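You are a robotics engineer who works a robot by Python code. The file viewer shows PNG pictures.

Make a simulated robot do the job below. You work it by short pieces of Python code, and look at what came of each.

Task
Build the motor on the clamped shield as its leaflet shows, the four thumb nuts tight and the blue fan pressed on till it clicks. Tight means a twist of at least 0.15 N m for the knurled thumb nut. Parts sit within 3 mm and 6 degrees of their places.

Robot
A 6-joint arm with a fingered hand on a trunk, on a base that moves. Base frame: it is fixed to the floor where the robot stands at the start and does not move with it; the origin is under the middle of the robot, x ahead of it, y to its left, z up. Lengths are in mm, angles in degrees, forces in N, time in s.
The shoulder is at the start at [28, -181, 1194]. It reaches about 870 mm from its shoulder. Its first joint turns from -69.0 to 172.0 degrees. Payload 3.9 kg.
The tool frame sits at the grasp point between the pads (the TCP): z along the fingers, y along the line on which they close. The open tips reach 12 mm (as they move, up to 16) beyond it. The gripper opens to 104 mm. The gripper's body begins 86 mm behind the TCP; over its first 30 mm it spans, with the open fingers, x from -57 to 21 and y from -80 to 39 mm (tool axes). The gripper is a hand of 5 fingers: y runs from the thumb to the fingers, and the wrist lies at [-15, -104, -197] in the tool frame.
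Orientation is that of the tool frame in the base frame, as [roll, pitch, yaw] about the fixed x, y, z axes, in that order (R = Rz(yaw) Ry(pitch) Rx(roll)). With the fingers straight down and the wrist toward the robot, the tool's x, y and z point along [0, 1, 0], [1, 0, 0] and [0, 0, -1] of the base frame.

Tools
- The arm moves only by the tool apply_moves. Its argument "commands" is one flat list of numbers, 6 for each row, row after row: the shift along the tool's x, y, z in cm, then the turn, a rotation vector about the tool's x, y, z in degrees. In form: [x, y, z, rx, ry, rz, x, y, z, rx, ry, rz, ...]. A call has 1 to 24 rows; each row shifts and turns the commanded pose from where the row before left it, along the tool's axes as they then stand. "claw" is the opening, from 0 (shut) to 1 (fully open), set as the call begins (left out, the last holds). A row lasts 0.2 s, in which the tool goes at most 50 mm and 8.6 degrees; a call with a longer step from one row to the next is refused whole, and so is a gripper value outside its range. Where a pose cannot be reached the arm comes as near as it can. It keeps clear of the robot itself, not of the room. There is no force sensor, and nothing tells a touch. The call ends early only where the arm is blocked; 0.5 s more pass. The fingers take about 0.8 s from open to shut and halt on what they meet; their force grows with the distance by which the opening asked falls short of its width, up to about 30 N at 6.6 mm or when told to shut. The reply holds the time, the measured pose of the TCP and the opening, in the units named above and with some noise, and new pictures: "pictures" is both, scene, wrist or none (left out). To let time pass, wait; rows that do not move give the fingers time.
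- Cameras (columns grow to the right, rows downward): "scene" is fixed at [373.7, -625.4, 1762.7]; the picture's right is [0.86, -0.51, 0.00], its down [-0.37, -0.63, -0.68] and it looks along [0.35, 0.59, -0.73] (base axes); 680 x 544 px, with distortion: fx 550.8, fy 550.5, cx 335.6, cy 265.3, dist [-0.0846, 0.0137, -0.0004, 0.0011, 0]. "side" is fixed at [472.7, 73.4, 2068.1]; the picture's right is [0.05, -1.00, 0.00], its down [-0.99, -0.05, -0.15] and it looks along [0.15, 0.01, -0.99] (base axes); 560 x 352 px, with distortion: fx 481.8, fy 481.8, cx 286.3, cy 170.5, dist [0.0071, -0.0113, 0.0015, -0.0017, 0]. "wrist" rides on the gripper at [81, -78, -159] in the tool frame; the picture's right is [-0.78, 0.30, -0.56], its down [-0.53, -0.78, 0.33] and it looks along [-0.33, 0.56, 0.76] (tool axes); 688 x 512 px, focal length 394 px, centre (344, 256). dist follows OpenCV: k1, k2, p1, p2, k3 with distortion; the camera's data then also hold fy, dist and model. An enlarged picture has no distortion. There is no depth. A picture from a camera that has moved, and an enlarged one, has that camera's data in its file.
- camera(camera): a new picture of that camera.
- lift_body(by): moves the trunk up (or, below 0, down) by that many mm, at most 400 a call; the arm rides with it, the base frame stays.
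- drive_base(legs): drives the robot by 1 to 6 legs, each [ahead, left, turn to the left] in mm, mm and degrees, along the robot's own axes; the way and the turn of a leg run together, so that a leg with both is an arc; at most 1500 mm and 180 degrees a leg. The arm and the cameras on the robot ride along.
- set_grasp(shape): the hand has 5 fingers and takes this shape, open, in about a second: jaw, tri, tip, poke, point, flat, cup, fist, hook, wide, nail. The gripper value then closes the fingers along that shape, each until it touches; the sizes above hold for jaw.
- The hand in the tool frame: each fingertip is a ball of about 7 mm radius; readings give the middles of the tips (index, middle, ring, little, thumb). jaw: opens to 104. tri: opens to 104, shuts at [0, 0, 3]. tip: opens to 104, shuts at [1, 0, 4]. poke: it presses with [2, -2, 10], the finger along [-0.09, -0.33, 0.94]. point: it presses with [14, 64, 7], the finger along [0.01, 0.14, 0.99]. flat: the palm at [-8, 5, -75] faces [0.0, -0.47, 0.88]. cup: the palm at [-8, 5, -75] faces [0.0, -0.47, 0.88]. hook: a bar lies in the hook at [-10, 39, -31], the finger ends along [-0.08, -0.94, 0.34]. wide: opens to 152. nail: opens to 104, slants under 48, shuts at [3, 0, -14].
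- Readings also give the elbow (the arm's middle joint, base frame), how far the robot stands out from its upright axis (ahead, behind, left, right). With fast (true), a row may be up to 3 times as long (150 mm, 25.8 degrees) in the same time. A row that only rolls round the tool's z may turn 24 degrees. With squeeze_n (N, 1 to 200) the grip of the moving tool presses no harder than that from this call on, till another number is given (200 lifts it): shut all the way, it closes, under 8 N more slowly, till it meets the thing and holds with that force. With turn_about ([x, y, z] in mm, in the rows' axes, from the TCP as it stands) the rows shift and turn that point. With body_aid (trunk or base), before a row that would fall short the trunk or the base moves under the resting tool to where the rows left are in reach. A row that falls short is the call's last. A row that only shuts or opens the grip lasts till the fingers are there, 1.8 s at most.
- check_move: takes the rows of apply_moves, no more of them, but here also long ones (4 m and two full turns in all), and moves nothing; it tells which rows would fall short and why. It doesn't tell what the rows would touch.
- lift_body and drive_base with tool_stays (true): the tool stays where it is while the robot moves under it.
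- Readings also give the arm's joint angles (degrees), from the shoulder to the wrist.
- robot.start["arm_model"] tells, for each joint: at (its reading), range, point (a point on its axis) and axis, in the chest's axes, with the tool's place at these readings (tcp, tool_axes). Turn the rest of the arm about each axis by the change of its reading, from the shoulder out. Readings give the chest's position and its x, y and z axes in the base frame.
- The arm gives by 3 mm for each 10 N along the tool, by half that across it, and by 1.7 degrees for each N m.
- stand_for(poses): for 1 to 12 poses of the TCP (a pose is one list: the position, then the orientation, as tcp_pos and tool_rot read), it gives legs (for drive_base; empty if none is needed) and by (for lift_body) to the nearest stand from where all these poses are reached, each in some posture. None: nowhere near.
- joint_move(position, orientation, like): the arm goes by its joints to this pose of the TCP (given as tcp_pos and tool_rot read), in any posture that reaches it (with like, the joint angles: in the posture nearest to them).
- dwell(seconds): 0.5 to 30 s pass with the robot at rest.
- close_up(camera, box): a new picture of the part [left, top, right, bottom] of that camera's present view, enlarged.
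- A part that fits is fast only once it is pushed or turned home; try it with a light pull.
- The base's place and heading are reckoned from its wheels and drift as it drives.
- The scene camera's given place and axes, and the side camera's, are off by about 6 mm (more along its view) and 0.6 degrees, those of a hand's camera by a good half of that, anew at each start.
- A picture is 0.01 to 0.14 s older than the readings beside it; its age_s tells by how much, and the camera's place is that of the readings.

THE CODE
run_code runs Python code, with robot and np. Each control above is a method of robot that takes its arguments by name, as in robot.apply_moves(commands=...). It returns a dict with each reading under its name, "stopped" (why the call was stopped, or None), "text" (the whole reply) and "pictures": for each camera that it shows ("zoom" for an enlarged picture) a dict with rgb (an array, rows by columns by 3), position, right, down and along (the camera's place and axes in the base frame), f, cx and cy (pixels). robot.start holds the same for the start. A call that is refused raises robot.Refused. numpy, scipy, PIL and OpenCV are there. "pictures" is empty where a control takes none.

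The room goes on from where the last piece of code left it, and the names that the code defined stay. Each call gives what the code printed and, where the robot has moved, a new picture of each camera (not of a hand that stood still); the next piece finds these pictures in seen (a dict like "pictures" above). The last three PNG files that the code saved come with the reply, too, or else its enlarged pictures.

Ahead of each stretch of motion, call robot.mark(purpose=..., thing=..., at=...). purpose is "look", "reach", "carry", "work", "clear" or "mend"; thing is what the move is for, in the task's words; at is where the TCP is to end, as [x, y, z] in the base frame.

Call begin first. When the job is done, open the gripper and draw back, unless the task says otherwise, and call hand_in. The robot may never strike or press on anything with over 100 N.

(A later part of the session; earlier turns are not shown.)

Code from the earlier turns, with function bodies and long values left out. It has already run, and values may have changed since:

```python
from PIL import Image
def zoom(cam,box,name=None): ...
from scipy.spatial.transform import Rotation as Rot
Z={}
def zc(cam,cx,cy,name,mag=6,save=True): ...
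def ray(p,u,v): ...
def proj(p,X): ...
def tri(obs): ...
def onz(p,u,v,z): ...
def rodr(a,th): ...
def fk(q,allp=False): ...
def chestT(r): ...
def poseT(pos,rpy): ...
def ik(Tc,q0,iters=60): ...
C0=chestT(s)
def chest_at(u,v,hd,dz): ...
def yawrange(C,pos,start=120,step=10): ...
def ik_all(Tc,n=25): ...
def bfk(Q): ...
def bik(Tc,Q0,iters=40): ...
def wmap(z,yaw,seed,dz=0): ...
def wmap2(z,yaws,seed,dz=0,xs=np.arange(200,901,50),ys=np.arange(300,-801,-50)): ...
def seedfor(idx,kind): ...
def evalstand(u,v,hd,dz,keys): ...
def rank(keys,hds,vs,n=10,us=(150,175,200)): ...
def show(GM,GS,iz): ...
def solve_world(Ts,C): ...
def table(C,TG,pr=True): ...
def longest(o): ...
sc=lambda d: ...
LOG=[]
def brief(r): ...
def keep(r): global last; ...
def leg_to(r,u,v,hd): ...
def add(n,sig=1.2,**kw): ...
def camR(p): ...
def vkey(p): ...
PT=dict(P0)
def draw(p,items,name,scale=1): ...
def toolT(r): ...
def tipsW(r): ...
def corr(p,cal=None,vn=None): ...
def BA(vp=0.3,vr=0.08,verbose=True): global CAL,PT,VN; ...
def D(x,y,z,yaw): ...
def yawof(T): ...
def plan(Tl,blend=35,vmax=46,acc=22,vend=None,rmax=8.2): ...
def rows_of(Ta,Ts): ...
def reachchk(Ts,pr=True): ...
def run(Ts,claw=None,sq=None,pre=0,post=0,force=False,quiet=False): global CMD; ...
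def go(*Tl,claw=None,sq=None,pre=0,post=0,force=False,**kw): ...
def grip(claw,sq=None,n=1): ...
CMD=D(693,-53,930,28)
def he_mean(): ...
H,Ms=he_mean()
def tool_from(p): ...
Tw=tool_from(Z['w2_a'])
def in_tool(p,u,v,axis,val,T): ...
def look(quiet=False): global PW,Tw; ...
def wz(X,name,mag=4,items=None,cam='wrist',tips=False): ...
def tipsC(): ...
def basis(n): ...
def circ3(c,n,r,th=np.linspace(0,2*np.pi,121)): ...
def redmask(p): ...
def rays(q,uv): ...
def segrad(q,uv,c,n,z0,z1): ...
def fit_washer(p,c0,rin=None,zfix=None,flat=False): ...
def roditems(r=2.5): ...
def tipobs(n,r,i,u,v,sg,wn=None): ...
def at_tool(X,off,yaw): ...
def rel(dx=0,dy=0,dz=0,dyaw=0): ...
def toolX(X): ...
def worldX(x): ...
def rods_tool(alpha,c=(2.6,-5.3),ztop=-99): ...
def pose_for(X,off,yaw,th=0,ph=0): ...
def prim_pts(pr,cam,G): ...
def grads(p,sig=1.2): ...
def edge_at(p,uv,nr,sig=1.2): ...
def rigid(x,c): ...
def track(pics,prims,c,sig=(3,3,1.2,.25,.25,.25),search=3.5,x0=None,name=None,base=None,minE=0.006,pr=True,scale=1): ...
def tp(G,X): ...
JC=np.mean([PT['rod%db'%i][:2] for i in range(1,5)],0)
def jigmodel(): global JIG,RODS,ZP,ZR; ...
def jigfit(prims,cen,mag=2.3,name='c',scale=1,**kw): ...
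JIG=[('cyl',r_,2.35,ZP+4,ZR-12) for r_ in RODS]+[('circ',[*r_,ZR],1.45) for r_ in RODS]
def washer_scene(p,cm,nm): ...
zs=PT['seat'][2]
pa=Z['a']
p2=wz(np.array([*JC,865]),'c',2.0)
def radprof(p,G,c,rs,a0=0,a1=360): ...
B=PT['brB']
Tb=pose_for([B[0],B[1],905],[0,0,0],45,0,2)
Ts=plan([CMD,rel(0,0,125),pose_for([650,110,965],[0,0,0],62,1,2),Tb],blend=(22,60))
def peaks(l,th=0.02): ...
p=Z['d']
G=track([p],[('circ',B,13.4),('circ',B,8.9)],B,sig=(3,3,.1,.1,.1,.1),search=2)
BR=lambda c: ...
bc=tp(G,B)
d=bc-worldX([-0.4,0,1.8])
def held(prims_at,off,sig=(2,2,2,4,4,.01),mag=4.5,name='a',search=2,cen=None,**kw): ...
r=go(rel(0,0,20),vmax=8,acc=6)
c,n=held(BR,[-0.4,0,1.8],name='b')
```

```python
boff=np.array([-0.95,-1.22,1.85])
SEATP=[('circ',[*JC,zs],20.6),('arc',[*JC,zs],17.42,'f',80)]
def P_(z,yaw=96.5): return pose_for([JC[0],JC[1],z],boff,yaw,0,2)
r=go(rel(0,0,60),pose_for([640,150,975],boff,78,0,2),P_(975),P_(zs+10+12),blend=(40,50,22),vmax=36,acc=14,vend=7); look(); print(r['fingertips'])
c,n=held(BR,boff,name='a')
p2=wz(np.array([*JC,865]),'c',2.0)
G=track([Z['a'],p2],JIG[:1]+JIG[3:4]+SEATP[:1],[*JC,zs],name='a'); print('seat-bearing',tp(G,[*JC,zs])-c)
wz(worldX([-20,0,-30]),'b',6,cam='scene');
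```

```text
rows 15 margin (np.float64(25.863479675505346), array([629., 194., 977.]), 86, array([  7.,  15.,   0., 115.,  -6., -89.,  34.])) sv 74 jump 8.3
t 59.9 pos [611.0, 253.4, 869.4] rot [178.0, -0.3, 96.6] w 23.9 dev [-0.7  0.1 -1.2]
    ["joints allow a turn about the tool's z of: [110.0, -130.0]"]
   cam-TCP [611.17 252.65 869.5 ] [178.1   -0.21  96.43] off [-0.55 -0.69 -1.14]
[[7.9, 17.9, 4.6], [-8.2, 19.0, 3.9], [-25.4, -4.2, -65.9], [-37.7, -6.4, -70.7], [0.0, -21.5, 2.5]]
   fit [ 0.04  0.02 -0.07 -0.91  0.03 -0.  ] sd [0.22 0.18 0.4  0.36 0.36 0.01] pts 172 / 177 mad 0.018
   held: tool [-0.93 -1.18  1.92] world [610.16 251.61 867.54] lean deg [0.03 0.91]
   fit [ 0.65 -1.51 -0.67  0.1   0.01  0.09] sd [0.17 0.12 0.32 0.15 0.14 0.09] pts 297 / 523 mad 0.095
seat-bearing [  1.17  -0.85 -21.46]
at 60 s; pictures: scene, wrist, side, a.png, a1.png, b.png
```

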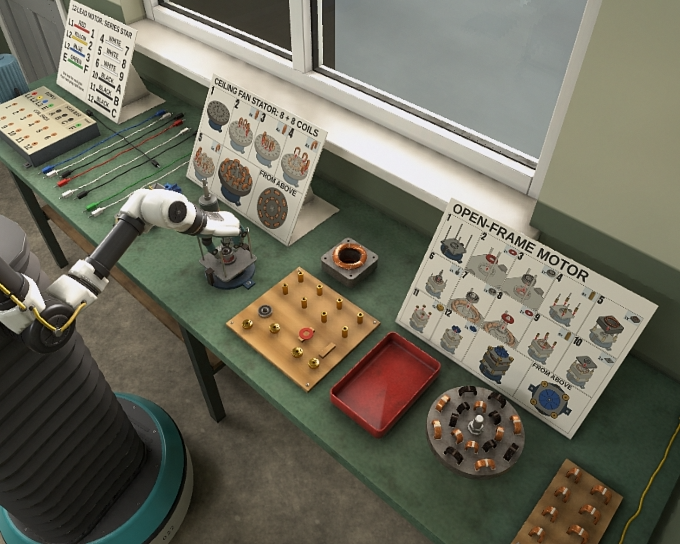

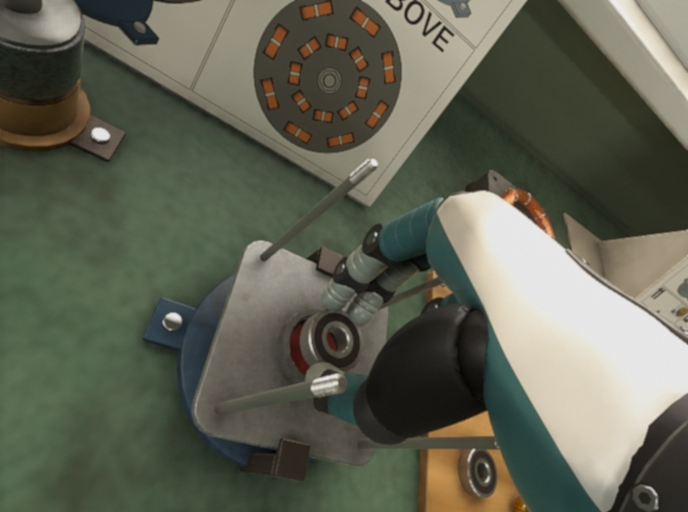

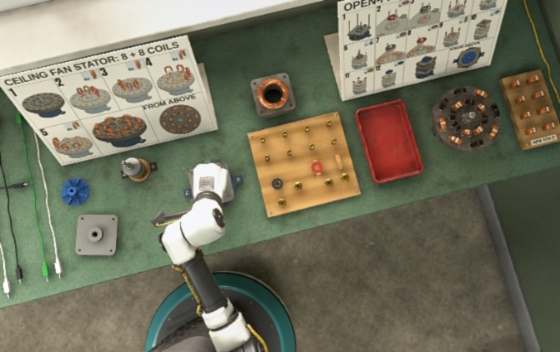

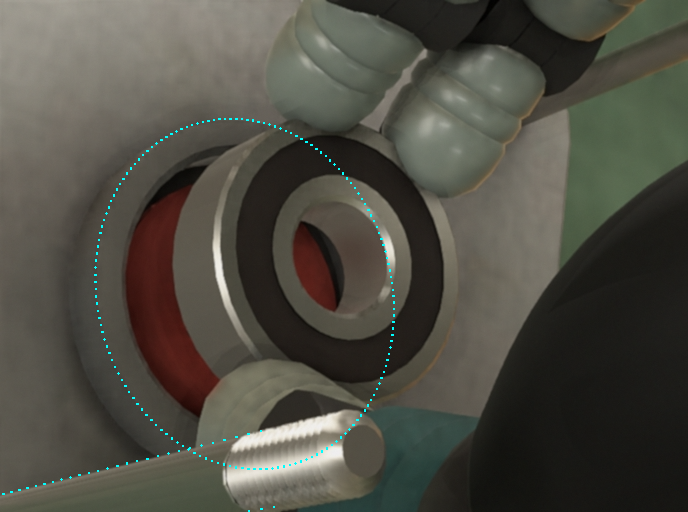

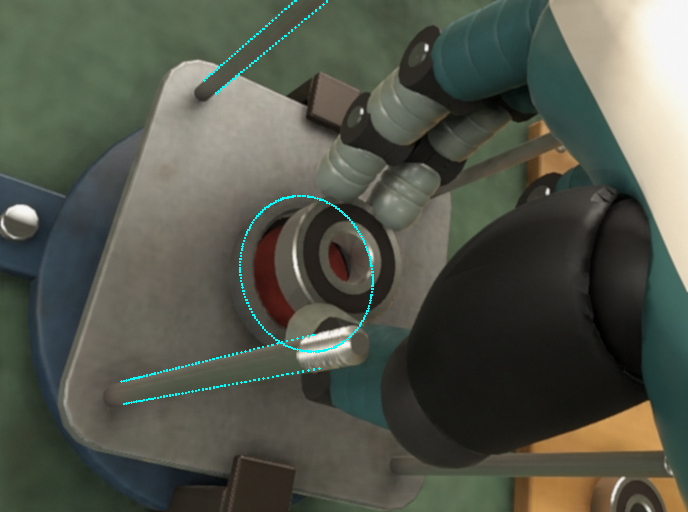

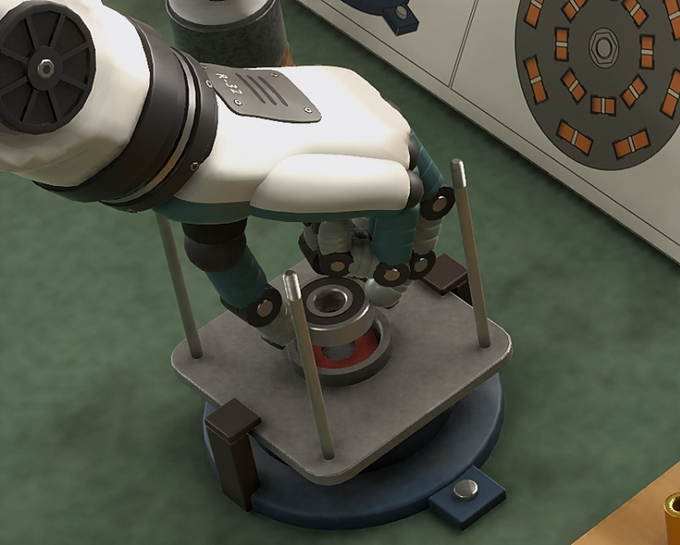

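```python
def two_view(cw,Gw,pw,cs,Gs,ps_):
    """point in the jig's model frame from its fits in two pictures"""
    A=np.zeros((3,3)); b=np.zeros(3); L=[]
    for c_,G_,p_,wt in ((cw,Gw,pw,1),(cs,Gs,ps_,1)):
        Gi=np.linalg.inv(G_); o=tp(Gi,corr(p_,None,{})['position']); X=tp(Gi,c_); d=(X-o)/np.linalg.norm(X-o); M=np.eye(3)-np.outer(d,d); A+=wt*M; b+=wt*M@X; L.append((M,X))
    X=np.linalg.solve(A,b); return X,np.linalg.norm(L[0][0]@(X-L[0][1]))*2
ps0=Z['sc_jig']; GS=track([ps0],JIG+SEATP,[*JC,zs],sig=(2,2,.3,.1,.1,.1),search=1.5,name='b1')
cm=tp(np.linalg.inv(G),c)
Gb=track([Z['b']],BR(cm),cm,sig=(2,2,.3,.5,.5,.01),search=2,name='b',scale=2)
X,e=two_view(c,G,Z['a'],tp(Gb,cm),GS,Z['b']); print(X-[*JC,zs],e,'wrist only',cm-[*JC,zs])
```

```text
fit [ 0.43  1.59  0.01  0.02 -0.06 -0.11] sd [0.1  0.3  0.28 0.09 0.07 0.06] pts 245 / 701 mad 0.237
   fit [ 0.85  0.15  0.   -0.28  0.06  0.  ] sd [0.14 0.32 0.3  0.41 0.45 0.01] pts 124 / 177 mad 0.119
[-0.53  0.42 20.44] 0.14202818126816796 wrist only [-1.17  0.89 21.46]
at 60 s; pictures: b1.png, b.png
```

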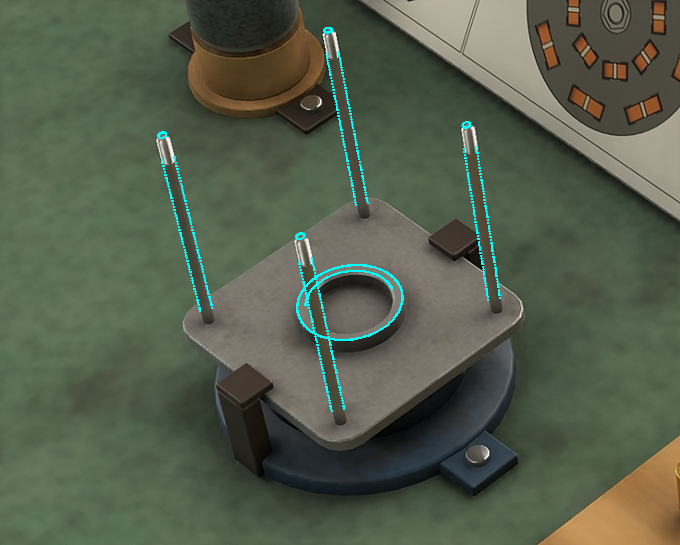

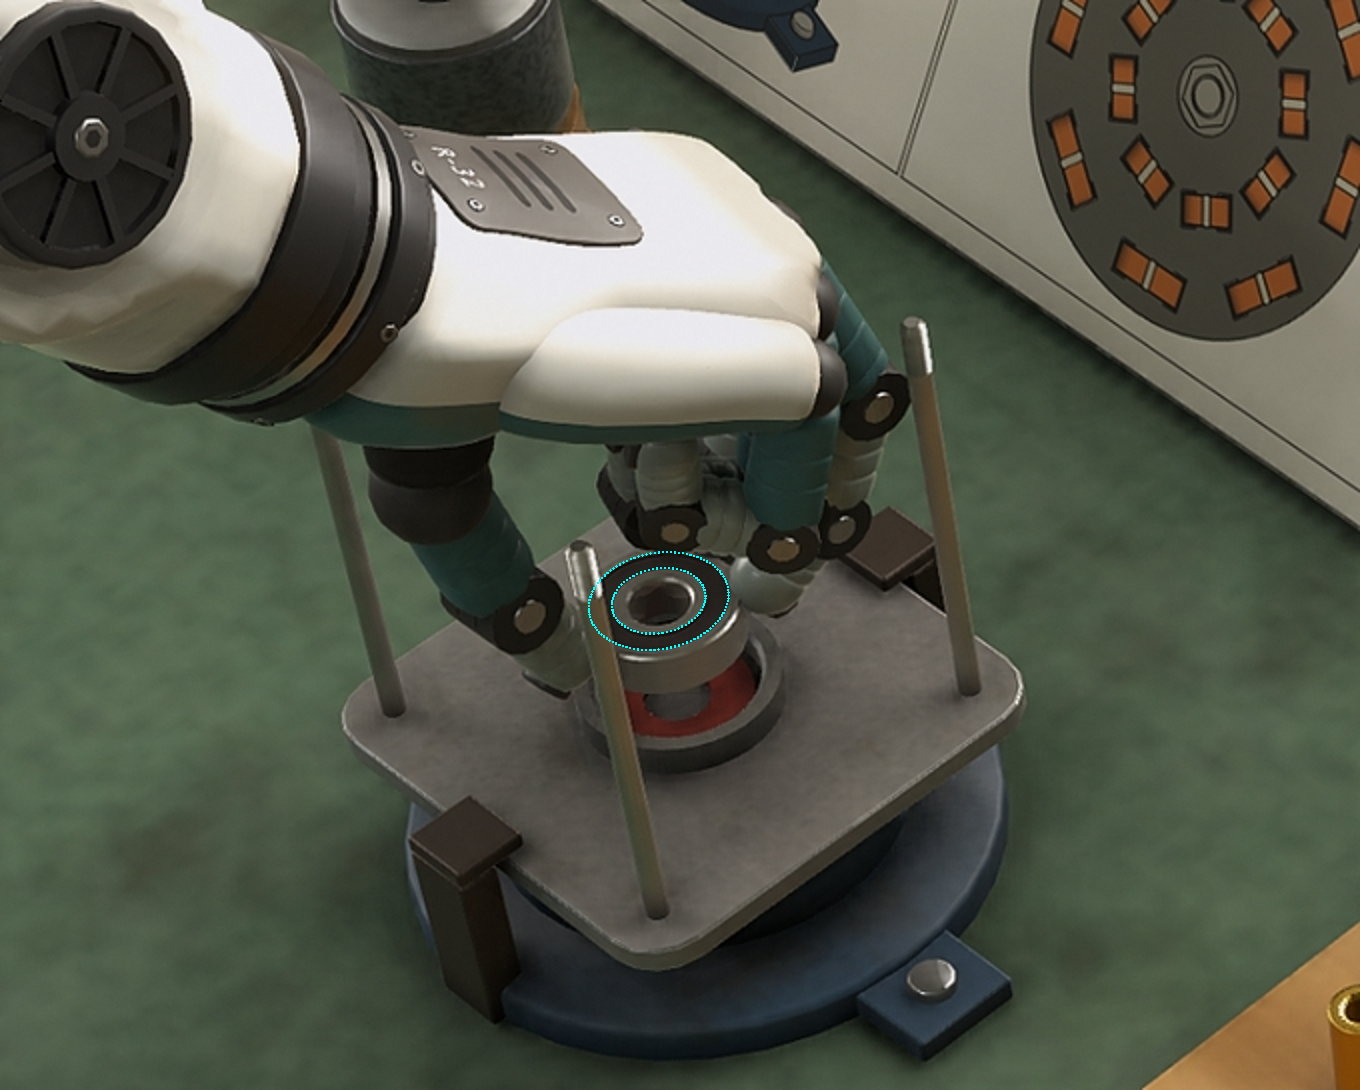

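```python
r=go(rel(0.7,-0.55,-11.8),vmax=6,acc=5,vend=3); look(); print(r['fingertips'])
c,n=held(BR,boff,name='a')
p2=wz(np.array([*JC,865]),'c',2.0)
G=track([Z['a'],p2],JIG[:1]+JIG[3:4]+[('arc',[*JC,zs],20.6,'n',80)],[*JC,zs],name='a'); print('seat-bearing',tp(G,[*JC,zs])-c)
p=wz([*JC,zs+5],'b',6,cam='scene'); Image.fromarray(p['rgb'][182:362,228:452]).resize((672,540),Image.BICUBIC).save('b.png')
```

```text
rows 4 margin (np.float64(26.572919863695308), array([612., 253., 868.]), 96, array([  2.,   4.,   0., 101., -12., -67.,  24.])) sv 95 jump 1.2
t 61.0 pos [612.8, 253.6, 859.2] rot [178.0, -0.3, 96.6] w 23.9 dev [0.4 0.8 0.4]
    ["joints allow a turn about the tool's z of: [120.0, -140.0]"]
   cam-TCP [612.7  253.81 859.48] [178.05  -0.21  96.58] off [0.28 1.02 0.64]
[[7.9, 17.9, 4.6], [-8.2, 19.0, 3.9], [-25.4, -4.2, -65.9], [-37.7, -6.4, -70.7], [1.2, -22.0, 2.4]]
   fit [-0.16  0.36 -0.02  0.04 -0.23  0.  ] sd [0.22 0.18 0.4  0.36 0.35 0.01] pts 173 / 177 mad 0.017
   held: tool [-0.58 -1.34  1.86] world [611.5  253.1  857.57] lean deg [-0.23 -0.04]
   fit [ 4.39 -3.66 -0.48  0.03 -0.07  0.27] sd [0.24 0.19 0.53 0.18 0.16 0.1 ] pts 161 / 353 mad 0.084
seat-bearing [  3.57  -4.49 -11.3 ]
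at 61 s; pictures: scene, wrist, side, a.png, a1.png, b.png
```

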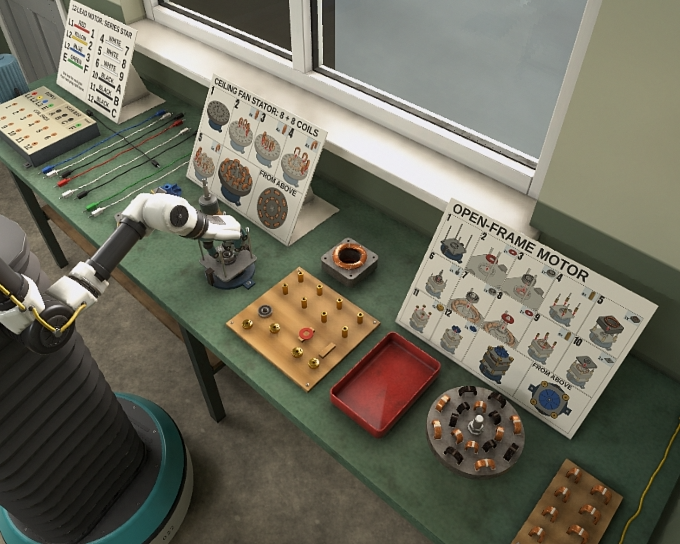

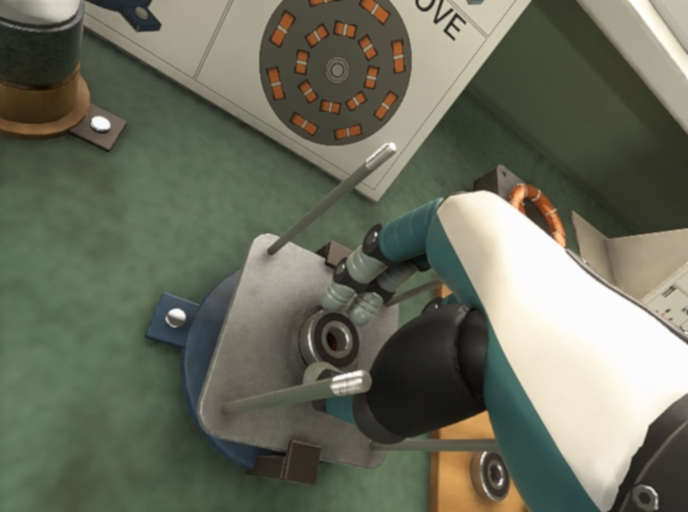

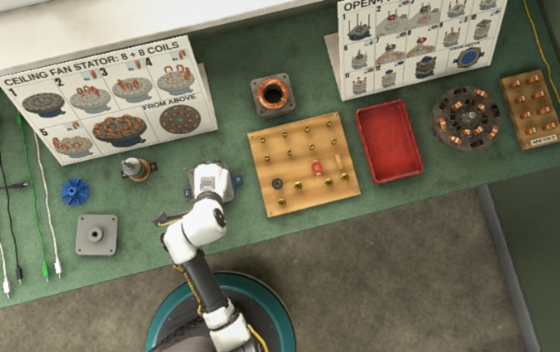

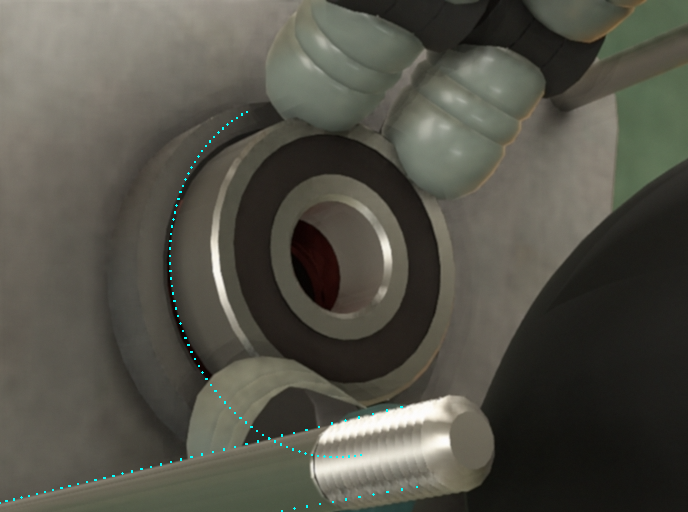

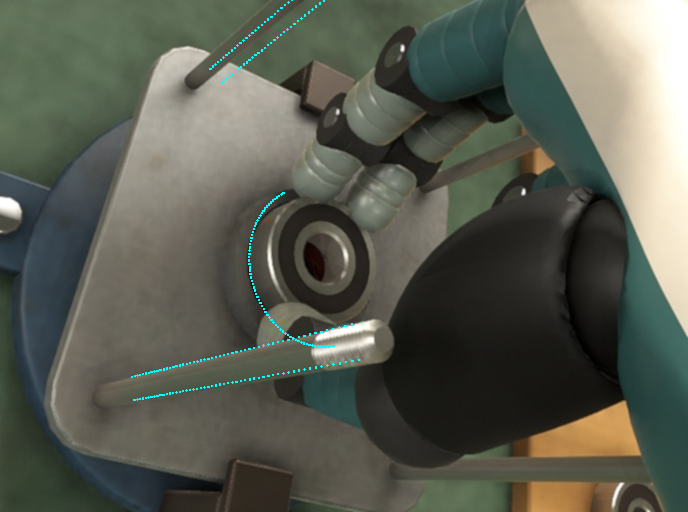

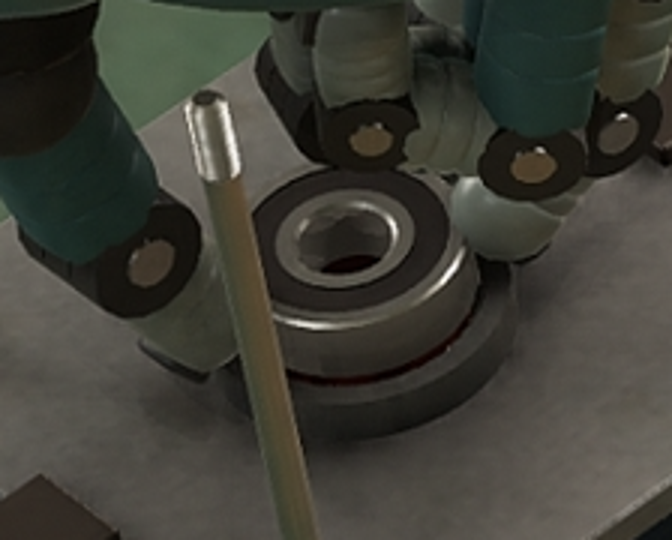

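```python
G=track([p2,Z['a']],JIG[:1]+JIG[3:4]+[('arc',[*JC,zs],20.6,'n',80),('arc',[*JC,zs],17.1,'n',60)],[*JC,zs],search=1.5,x0=[.5,-.5,0,0,0,0],name='a'); cm=tp(np.linalg.inv(G),c)
GS=track([ps0],SEATP,[*JC,zs],sig=(2,2,.01,.01,.01,.01),search=1.0)
Gb=track([Z['b']],BR(cm),cm,sig=(2,2,.3,.5,.5,.01),search=2)
X,e=two_view(c,G,Z['a'],tp(Gb,cm),GS,Z['b']); print(X-[*JC,zs],e,'wrist only',cm-[*JC,zs])
```

```text
fit [ 0.89  0.16  1.31  0.01 -0.15  0.22] sd [0.24 0.15 0.46 0.17 0.16 0.12] pts 241 / 424 mad 0.102
   fit [ 0.55  1.65  0.   -0.    0.   -0.  ] sd [0.11 0.13 0.01 0.01 0.01 0.01] pts 121 / 221 mad 0.108
   fit [ 0.84  1.22  0.03 -0.08  0.03 -0.  ] sd [0.14 0.31 0.3  0.41 0.46 0.01] pts 126 / 177 mad 0.104
[0.24 0.52 9.2 ] 0.2002610618717323 wrist only [-0.05  0.67  9.51]
at 61 s; pictures: a.png, a1.png
```

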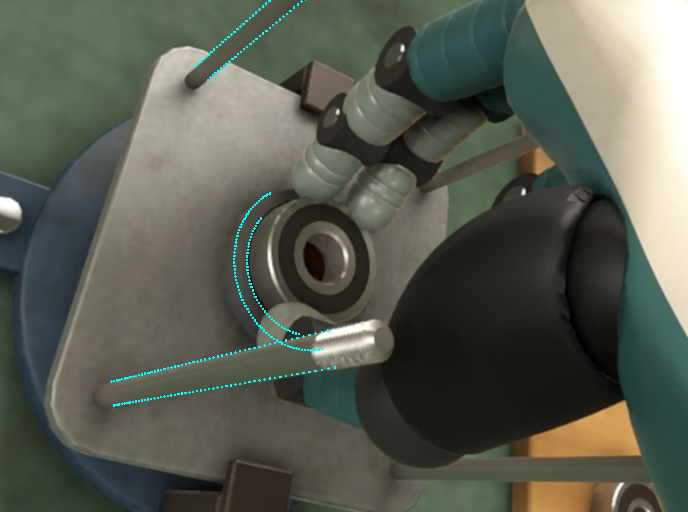

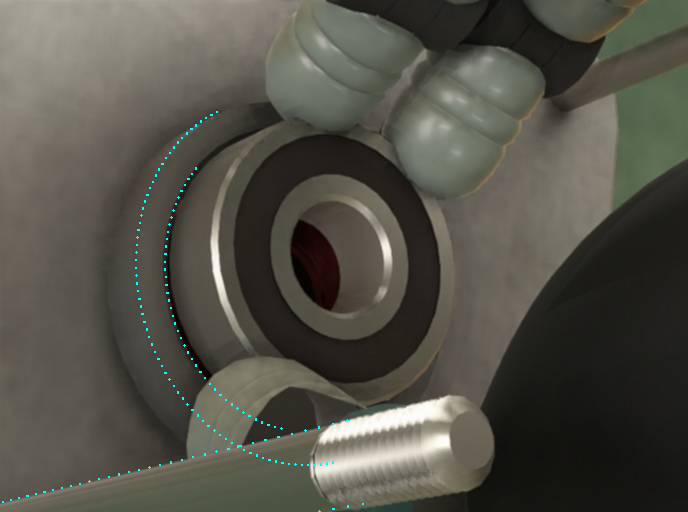

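```python
r=run([rel(-0.2,-0.5,-0.3)],quiet=True)
r=grip(0.39); look()
p=wz([*JC,zs+5],'a',4.5); p2=wz(np.array([*JC,865]),'c',2.0)
G=track([p2,p],JIG[:1]+JIG[3:4]+[('arc',[*JC,zs],20.6,'n',80)],[*JC,zs],search=1.5,x0=[.5,-.5,0,0,0,0])
c0=tp(G,[*JC,zs+6]); Gb=track([p],BR(c0),c0,sig=(2,2,2,4,4,.01),search=3,name='a'); print(tp(np.linalg.inv(G),tp(Gb,c0))-[*JC,zs])
p=wz([*JC,zs+5],'b',6,cam='scene'); Image.fromarray(p['rgb'][182:362,228:452]).resize((672,540),Image.BICUBIC).save('b.png')
```

```text
t 61.4 pos [611.7, 253.7, 859.0] rot [178.1, -0.3, 96.7] w 23.9 dev [-0.5  1.4  0.5]
    ["joints allow a turn about the tool's z of: [120.0, -140.0]"]
t 62.9 pos [611.7, 253.6, 859.2] rot [178.0, -0.2, 96.8] w 37.9 dev [-0.5  1.3  0.7]
    ["joints allow a turn about the tool's z of: [120.0, -140.0]"]
   tips [[8.4, 26.5, 3.6], [-8.5, 28.3, 4.2], [-0.2, -27.5, 3.9]]
   cam-TCP [612.23 253.21 858.66] [178.09  -0.24  96.47] off [0.01 0.91 0.12]
   fit [ 0.49 -0.04  1.82  0.01 -0.24 -0.12] sd [0.24 0.14 0.46 0.17 0.15 0.11] pts 248 / 349 mad 0.084
   fit [-0.52  0.24 -1.06  0.13  0.02  0.  ] sd [0.22 0.18 0.4  0.36 0.35 0.01] pts 177 / 177 mad 0.022
[-0.53  0.24  4.94]
at 63 s; pictures: scene, wrist, side, c.png, a.png, b.png
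```

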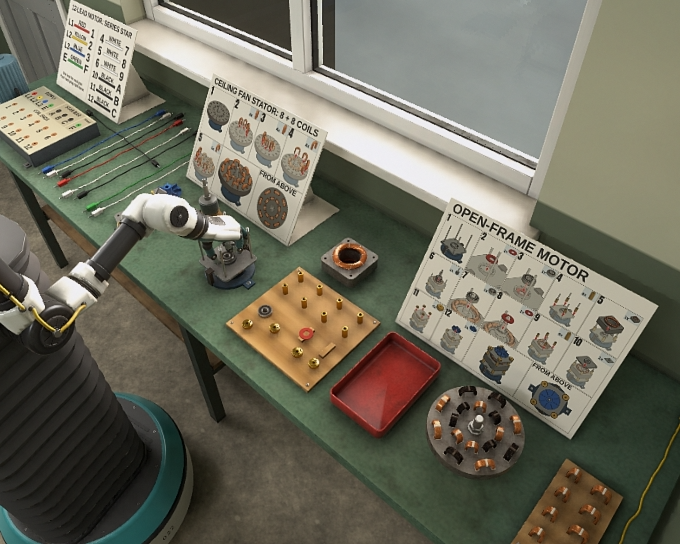

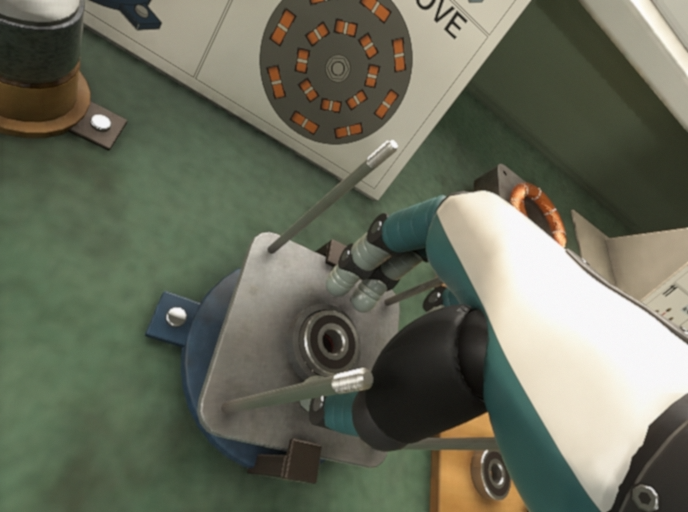

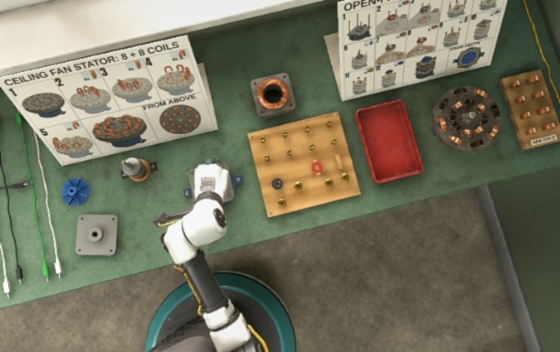

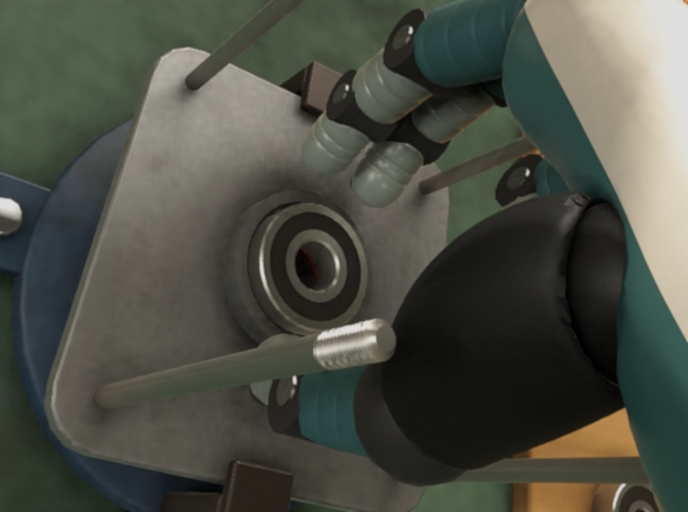

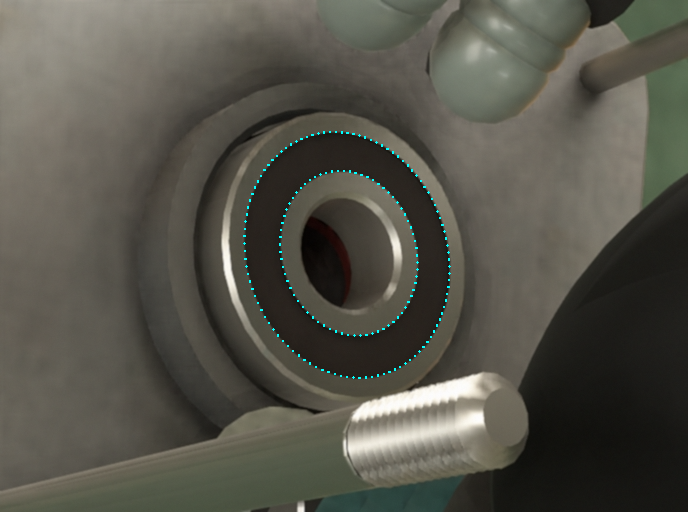

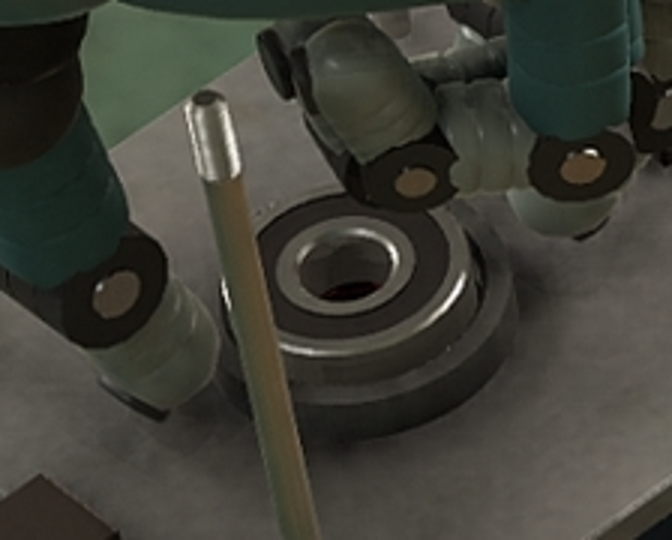

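```python
C1=chestT(LOG[0]); Cnow=chestT(last)
def chest_model(x,y,hd,h):
    """h: trunk height over the start"""
    f=h/135.; C=np.eye(4); C[:3,3]=C0[:3,3]+(C1[:3,3]-C0[:3,3])*f-[1,1.4,0]; C[:3,:3]=Rot.from_rotvec(Rot.from_matrix(C0[:3,:3]).as_rotvec()*(1-f)+Rot.from_matrix(C1[:3,:3]).as_rotvec()*f).as_matrix()
    B=np.eye(4); B[:3,:3]=Rot.from_euler('z',hd,degrees=True).as_matrix(); B[:2,3]=x,y; return B@C
print(chest_model(72.2,284.8,28.4,135)[:3,3],Cnow[:3,3])
ST=np.mean([PT['st%d'%i] for i in range(1,5)],0); print(ST)
TG3={'jig':(JC,[880,1000]),'rod1':(RODS[0],[870,975]),'rod2':(RODS[1],[870,975]),'rod3':(RODS[2],[870,975]),'rod4':(RODS[3],[870,975]),'jighi':(JC,[1050]),'stator':(ST[:2],[830,900]),'rotor':(PT['rotor'][:2],[910,990])}
for k in ('sp1','sp2','sp3','sp4','sp5','sp8','wA','nut4','nut1'): TG3[k]=(PT[k][:2],[828,880])
for h in (135,60,0): print(h); table(chest_model(72.2,284.8,28.4,h),TG3)
```

```text
[  49.21  265.09 1331.5 ] [  46.   268.7 1332. ]
[855.91 105.24 843.26]
135
        0         100       200
jig     ...##################...
rod1    ..###################...
rod2    ..###################...
rod3    ...###################..
rod4    ...##################...
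jighi   ....################....
stator  ........................
rotor   ..........############..
sp1     .################.......
sp2     ..#############.........
sp3     ...##########...........
sp4     ....######..............
sp5     ###################.....
sp8     .############...........
wA      #################.......
nut4    ########......##........
nut1    .############..#########
60
        0         100       200
jig     ......##############....
rod1    ....################....
rod2    ....################....
rod3    ......######.....#####..
rod4    ....#################...
jighi   .............#######....
stator  ......######............
rotor   ...........#########....
sp1     ###################.....
sp2     #################.......
sp3     ###############.........
sp4     .############...........
sp5     .####################...
sp8     ###############.........
wA      .######.........####....
nut4    ###.....................
nut1    ....###.............####
0
        0         100       200
jig     .............#######....
rod1    ......######.######.....
rod2    ..........##########....
rod3    ..................####..
rod4    .......#.......#####....
jighi   ..............#####.....
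stator  ....##########..........
rotor   ............#####.......
sp1     ..##################....
sp2     .##################.....
sp3     ################........
sp4     ##############..........
sp5     ....#################...
sp8     ######.........#........
wA      ...#..............###...
nut4    ........................
nut1    ......................##
at 63 s; pictures: none, as the robot has not moved
```

```python
SP=lambda c:[('cyl',c,6,c[2]-25,c[2]-1,1.0),('arc',np.array(c)-[0,0,0.4],5.95,'f',80),('arc',np.array(c)-[0,0,25.6],5.95,'n',80)]
def mk(purpose,thing,at): robot.mark(purpose=purpose,thing=thing,at=[round(float(x),1) for x in at])
mk('clear','bearing',[612,253,960])
S=PT['sp1']
Ts=plan([CMD,rel(0,0,112),D(700,165,965,90),D(S[0],S[1],900,90),D(S[0],S[1],854,90)],blend=(18,50,30),vend=10)
i=[k for k,T in enumerate(Ts) if T[2,3]>950][0]
print(np.array([T[:3,3] for T in Ts]).round(0).tolist(),i)
r=run(Ts[:i+1]) if False else None
mk('reach','spacer',[S[0],S[1],833])
r=run(Ts,claw=0.25); look(); print(r['fingertips'])
p=wz(S-[0,0,10],'a',5); G=track([p],SP(S),S,sig=(3,3,1,.2,.2,.01),search=3,name='a'); print(toolX(tp(G,S)))
```

```text
[[612.0, 252.0, 873.0], [612.0, 252.0, 908.0], [612.0, 252.0, 952.0], [635.0, 230.0, 969.0], [666.0, 199.0, 967.0], [696.0, 169.0, 958.0], [719.0, 145.0, 931.0], [732.0, 132.0, 901.0], [736.0, 128.0, 877.0], [736.0, 128.0, 861.0], [736.0, 128.0, 854.0]] 2
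rows 11 margin (np.float64(26.834438606248955), array([612., 252., 873.]), 96, array([  3.,   4.,   0., 102., -11., -68.,  24.])) sv 83 jump 8.2
t 65.6 pos [736.9, 127.3, 853.7] rot [-179.9, -0.2, 89.9] w 24.9 dev [ 0.5 -0.5 -0.3]
    ["joints allow a turn about the tool's z of: [90.0, -80.0]"]
   cam-TCP [736.07 128.94 852.16] [-179.96   -0.13   89.98] off [-0.37  1.09 -1.84]
[[8.7, 19.5, 3.8], [-8.3, 19.0, 3.0], [-25.1, -6.8, -54.7], [-35.6, -9.4, -61.4], [0.4, -21.2, 3.6]]
   fit [-2.02  1.63  2.02  0.1   0.14 -0.  ] sd [0.25 0.28 0.59 0.18 0.17 0.01] pts 73 / 88 mad 0.061
[ 0.51 -1.64 13.17]
at 66 s; pictures: scene, wrist, side, a.png
```

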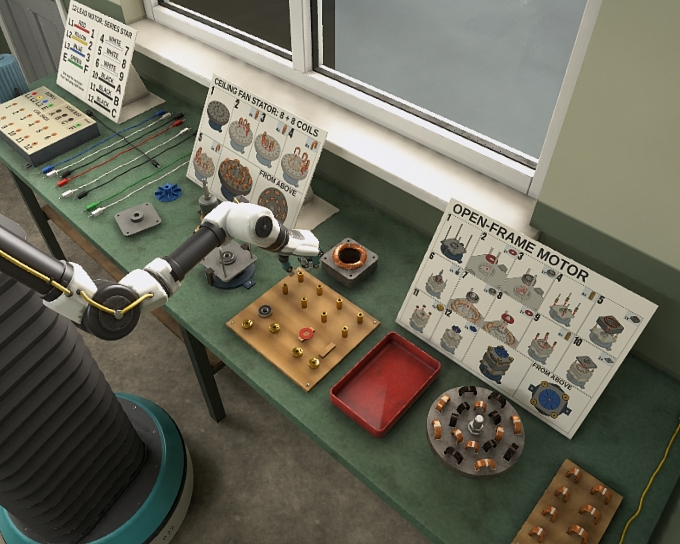

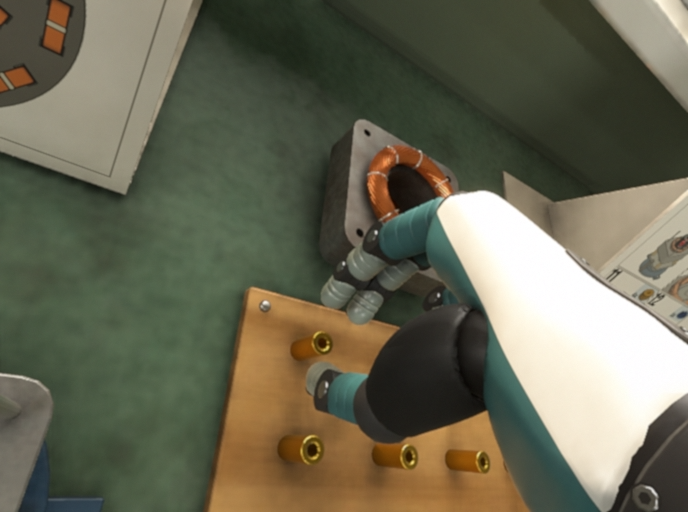

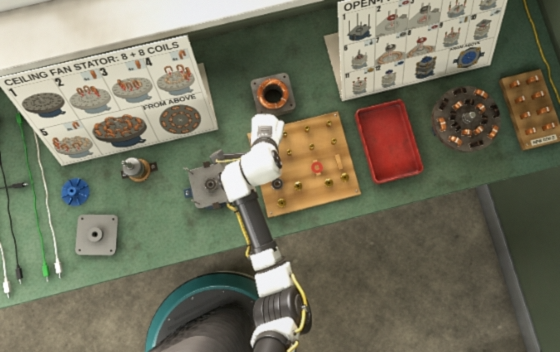

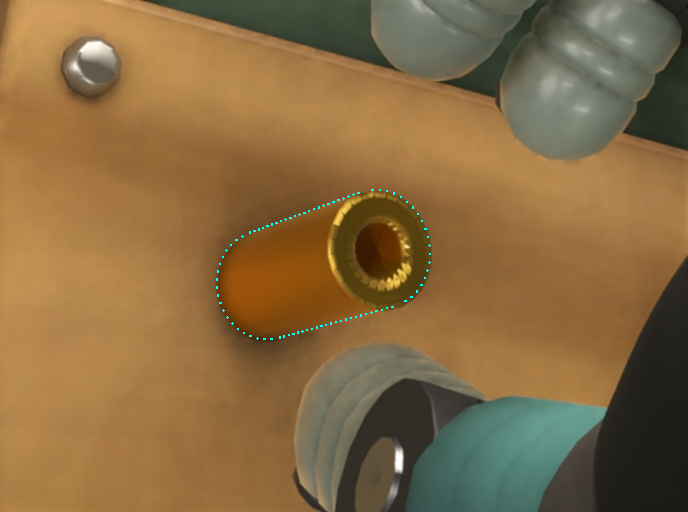

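```python
p=wz([*JC,zs+5],'b',6,cam='scene'); p2=wz([*JC,zs+5],'e',6,cam='side')
c0=np.array([*JC,zs+5])
Gb=track([p],BR(c0),c0,sig=(2,2,.01,4,4,.01),search=2); Gb2=track([Z['b']],BR(c0),c0,sig=(2,2,.01,4,4,.01),search=2)
Image.fromarray(np.hstack([np.array(Image.fromarray(p['rgb'][182:362,228:452]).resize((672,540),Image.BICUBIC)),np.array(Image.fromarray(p2['rgb'][105:245,210:350]).resize((540,540),Image.BICUBIC))])).save('b.png')
_zc=zc
def setcam(p):
    M=Tw@H; p['raw']=(p['position'],p['right'],p['down'],p['along']); p['position']=M[:3,3]; p['right'],p['down'],p['along']=M[:3,0],M[:3,1],M[:3,2]; p.pop('_R',None); return p
def zc(cam,cx,cy,name,mag=6,save=True):
    p=_zc(cam,cx,cy,name,mag,save)
    return setcam(p) if cam=='wrist' else p
def look(quiet=False,wc=0.5):
    global Tw,PW
    p=dict(robot.camera(camera='wrist')['pictures']['wrist']); p['cam']='wrist'; Tc=tool_from(p); Tr=toolT(last)
    Tw=np.eye(4); m=(Tc[:3,3]+Tr[:3,3])/2; Tw[:3,3]=wc*CMD[:3,3]+(1-wc)*m; Tw[:3,:3]=Rot.from_matrix([Tc[:3,:3],Tr[:3,:3]]).mean().as_matrix(); PW=setcam(p)
    if not quiet: print('   read-cmd',(m-CMD[:3,3]).round(1),'rot',np.degrees(Rot.from_matrix(Tw[:3,:3]@CMD[:3,:3].T).as_rotvec()).round(2))
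    return Tw
look(); p=wz(S-[0,0,10],'a',5); G=track([p],SP(S),S,sig=(3,3,.2,.2,.2,.01),search=3); print(toolX(tp(G,S)))
print(peaks(radprof(p,G,S,np.arange(2,7,.05))))
```

```text
fit [ 0.18  1.78  0.    0.31 -0.42 -0.  ] sd [0.11 0.12 0.01 0.68 1.02 0.01] pts 134 / 177 mad 0.102
   fit [ 0.18  1.78  0.    0.31 -0.42 -0.  ] sd [0.11 0.12 0.01 0.68 1.02 0.01] pts 134 / 177 mad 0.102
   read-cmd [ 0.1  0.3 -1.1] rot [ 0.16  0.07 -0.06]
   fit [-0.68 -0.49 -0.01  0.01 -0.04  0.  ] sd [0.1  0.12 0.19 0.18 0.17 0.01] pts 65 / 88 mad 0.114
[-0.68 -0.68 16.5 ]
[(2.85, 0.175), (3.1, 0.058), (3.25, 0.027), (3.45, 0.026), (3.7, 0.024), (4.15, 0.051), (5.45, 0.073), (6.2, 0.085), (6.35, 0.096)]
at 66 s; pictures: e.png, b.png, a.png
```

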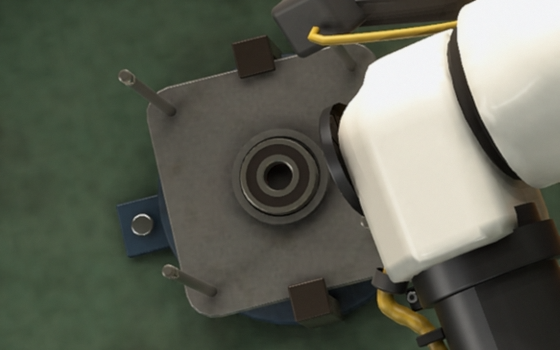

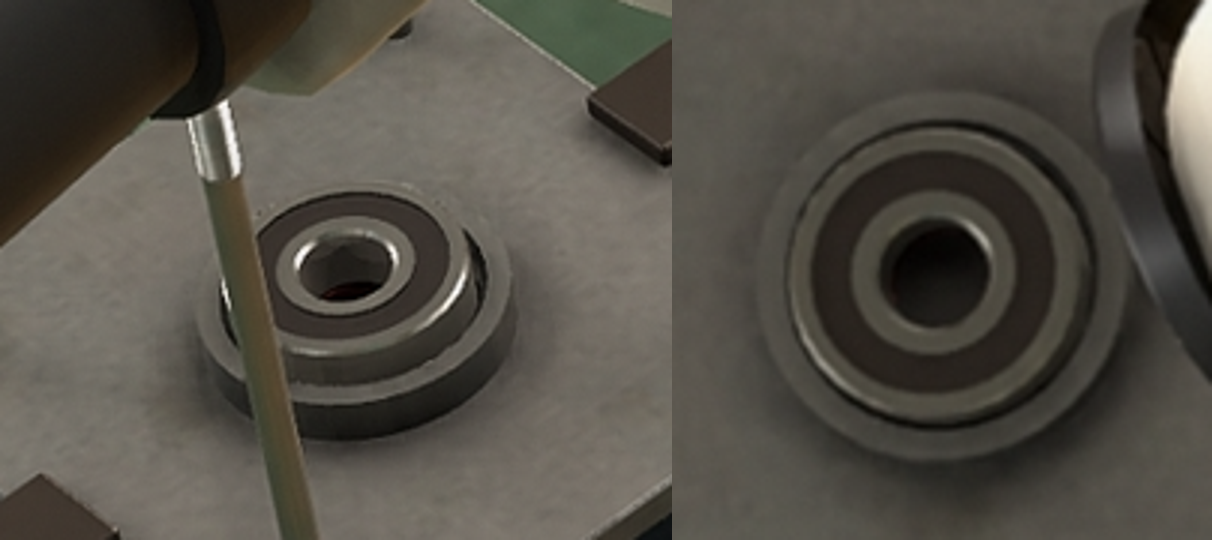

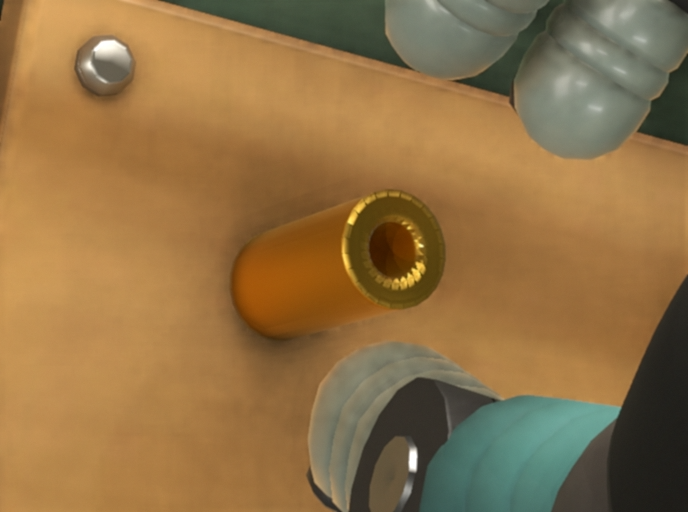

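```python
SP=lambda c:[('cyl',c,6.1,c[2]-25,c[2]-1,1.0),('arc',np.array(c)-[0,0,0.4],6.05,'f',80),('arc',np.array(c)-[0,0,25.6],6.05,'n',80)]
d=tp(G,S)-worldX([-0.3,-0.4,-4.5]); r=go(rel(*d),vmax=14,acc=10,vend=6)
r=grip(0,5); look()
SPH=lambda c:[('cyl',c,6.1,c[2]-25,c[2]-1,1.0),('circ',np.array(c)-[0,0,0.4],6.05),('arc',np.array(c)-[0,0,25.6],6.05,'n',80)]
c,n=held(SPH,[-0.3,-0.4,-4.5],sig=(2,2,.4,4,4,.01),mag=6,cen=[0,0,6])
```

```text
rows 3 margin (np.float64(46.331134612058364), array([736., 128., 833.]), 90, array([ 15.,  23.,   0.,  72.,   7., -55.,  27.])) sv 90 jump 2.6
t 66.6 pos [737.0, 127.3, 831.5] rot [-179.9, -0.2, 89.9] w 24.9 dev [ 0.9 -0.2 -1.5]
    ["joints allow a turn about the tool's z of: [80.0, -70.0]"]
t 68.2 pos [736.9, 127.3, 831.4] rot [-179.9, -0.2, 89.9] w 6.7 dev [ 0.8 -0.2 -1.6]
    ["joints allow a turn about the tool's z of: [80.0, -70.0]"]
   tips [[8.6, 6.7, 4.2], [-8.9, 9.9, 3.6], [-0.2, -11.9, 2.6]]
   read-cmd [ 0.1  0.1 -1.2] rot [ 0.2   0.12 -0.03]
   fit [ 1.54 -2.23  0.15  3.18  1.48  0.  ] sd [0.18 0.21 0.35 0.29 0.3  0.01] pts 64 / 116 mad 0.107
   held: tool [-2.53  1.14 -4.66] world [737.31 125.04 837.06] lean deg [ 1.48 -3.18]
at 68 s; pictures: scene, wrist, side, a.png
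```

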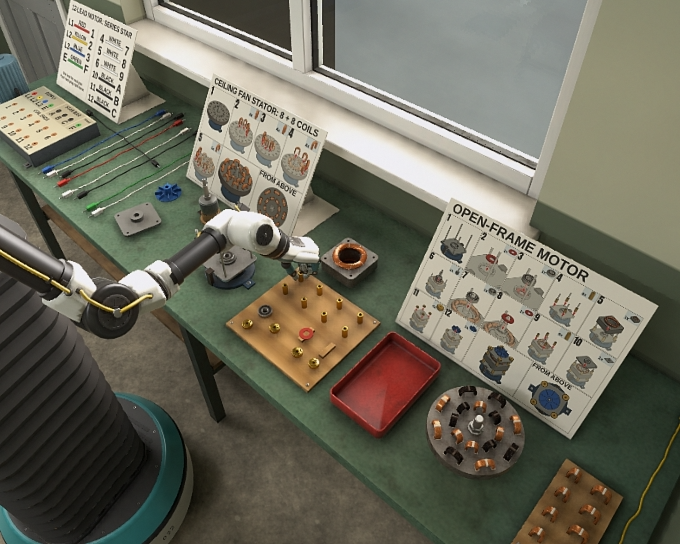

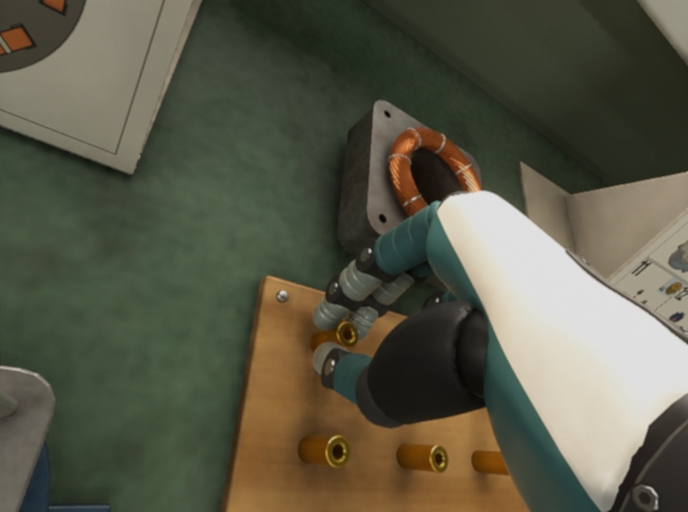

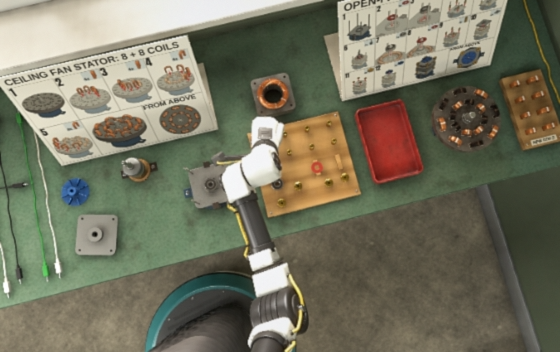

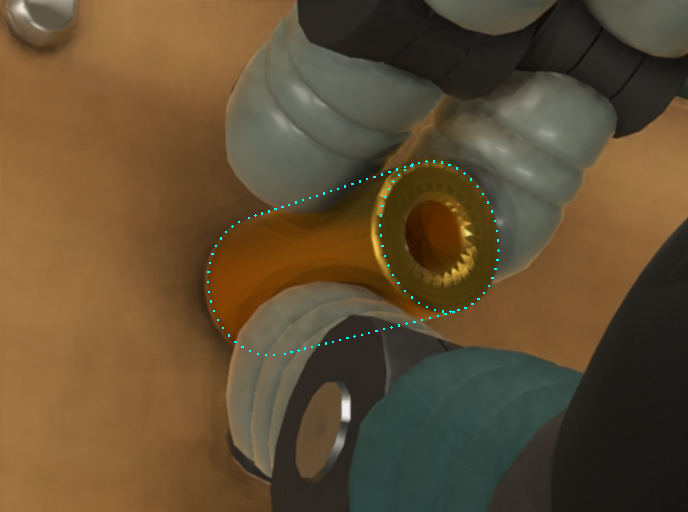

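```python
sb=toolX(c-26*n); print('bottom in tool',sb)
R_=RODS[1]; mk('carry','spacer',[*R_,875])
r=go(rel(0,0,70),pose_for([R_[0]+20,R_[1]-25,955],sb,90),pose_for([*R_,ZR+8],sb,90),blend=(50,20),vmax=36,acc=14,vend=8); look(); print(r['fingertips'])
c,n=held(SPH,toolX(c*0+worldX([-2.5,1.1,-4.6])),sig=(2,2,.4,4,4,.01),mag=6,cen=[0,0,12])
p=wz([*R_,ZR+12],'b',6,cam='scene'); Image.fromarray(p['rgb'][182:362,228:452]).resize((672,540),Image.BICUBIC).save('b.png')
p2=wz(np.array([*JC,905]),'c',2.0)
```

```text
bottom in tool [-1.18  0.52 21.3 ]
rows 9 margin (np.float64(28.3376103801928), array([660., 226., 969.]), 90, array([ 14.,  12.,   0., 105.,  -6., -87.,  28.])) sv 89 jump 7.1
t 70.5 pos [660.0, 226.8, 968.9] rot [-179.9, -0.2, 89.9] w 6.2 dev [0.1 0.3 0.3]
    ["joints allow a turn about the tool's z of: [80.0, -120.0]"]
   read-cmd [-0.2  1.1 -0.3] rot [ 0.17  0.12 -0.12]
[[7.9, 8.1, 4.1], [-8.7, 8.8, 4.1], [-24.4, -5.4, -62.8], [-36.0, -6.9, -67.8], [0.5, -11.3, 2.6]]
   fit [-0.24  0.65  0.01  0.31  1.74 -0.  ] sd [0.17 0.19 0.36 0.21 0.27 0.01] pts 63 / 116 mad 0.094
   held: tool [-1.85  0.86 -4.61] world [660.65 225.14 973.05] lean deg [ 1.74 -0.31]
at 71 s; pictures: scene, wrist, side, a.png, b.png, c.png
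```

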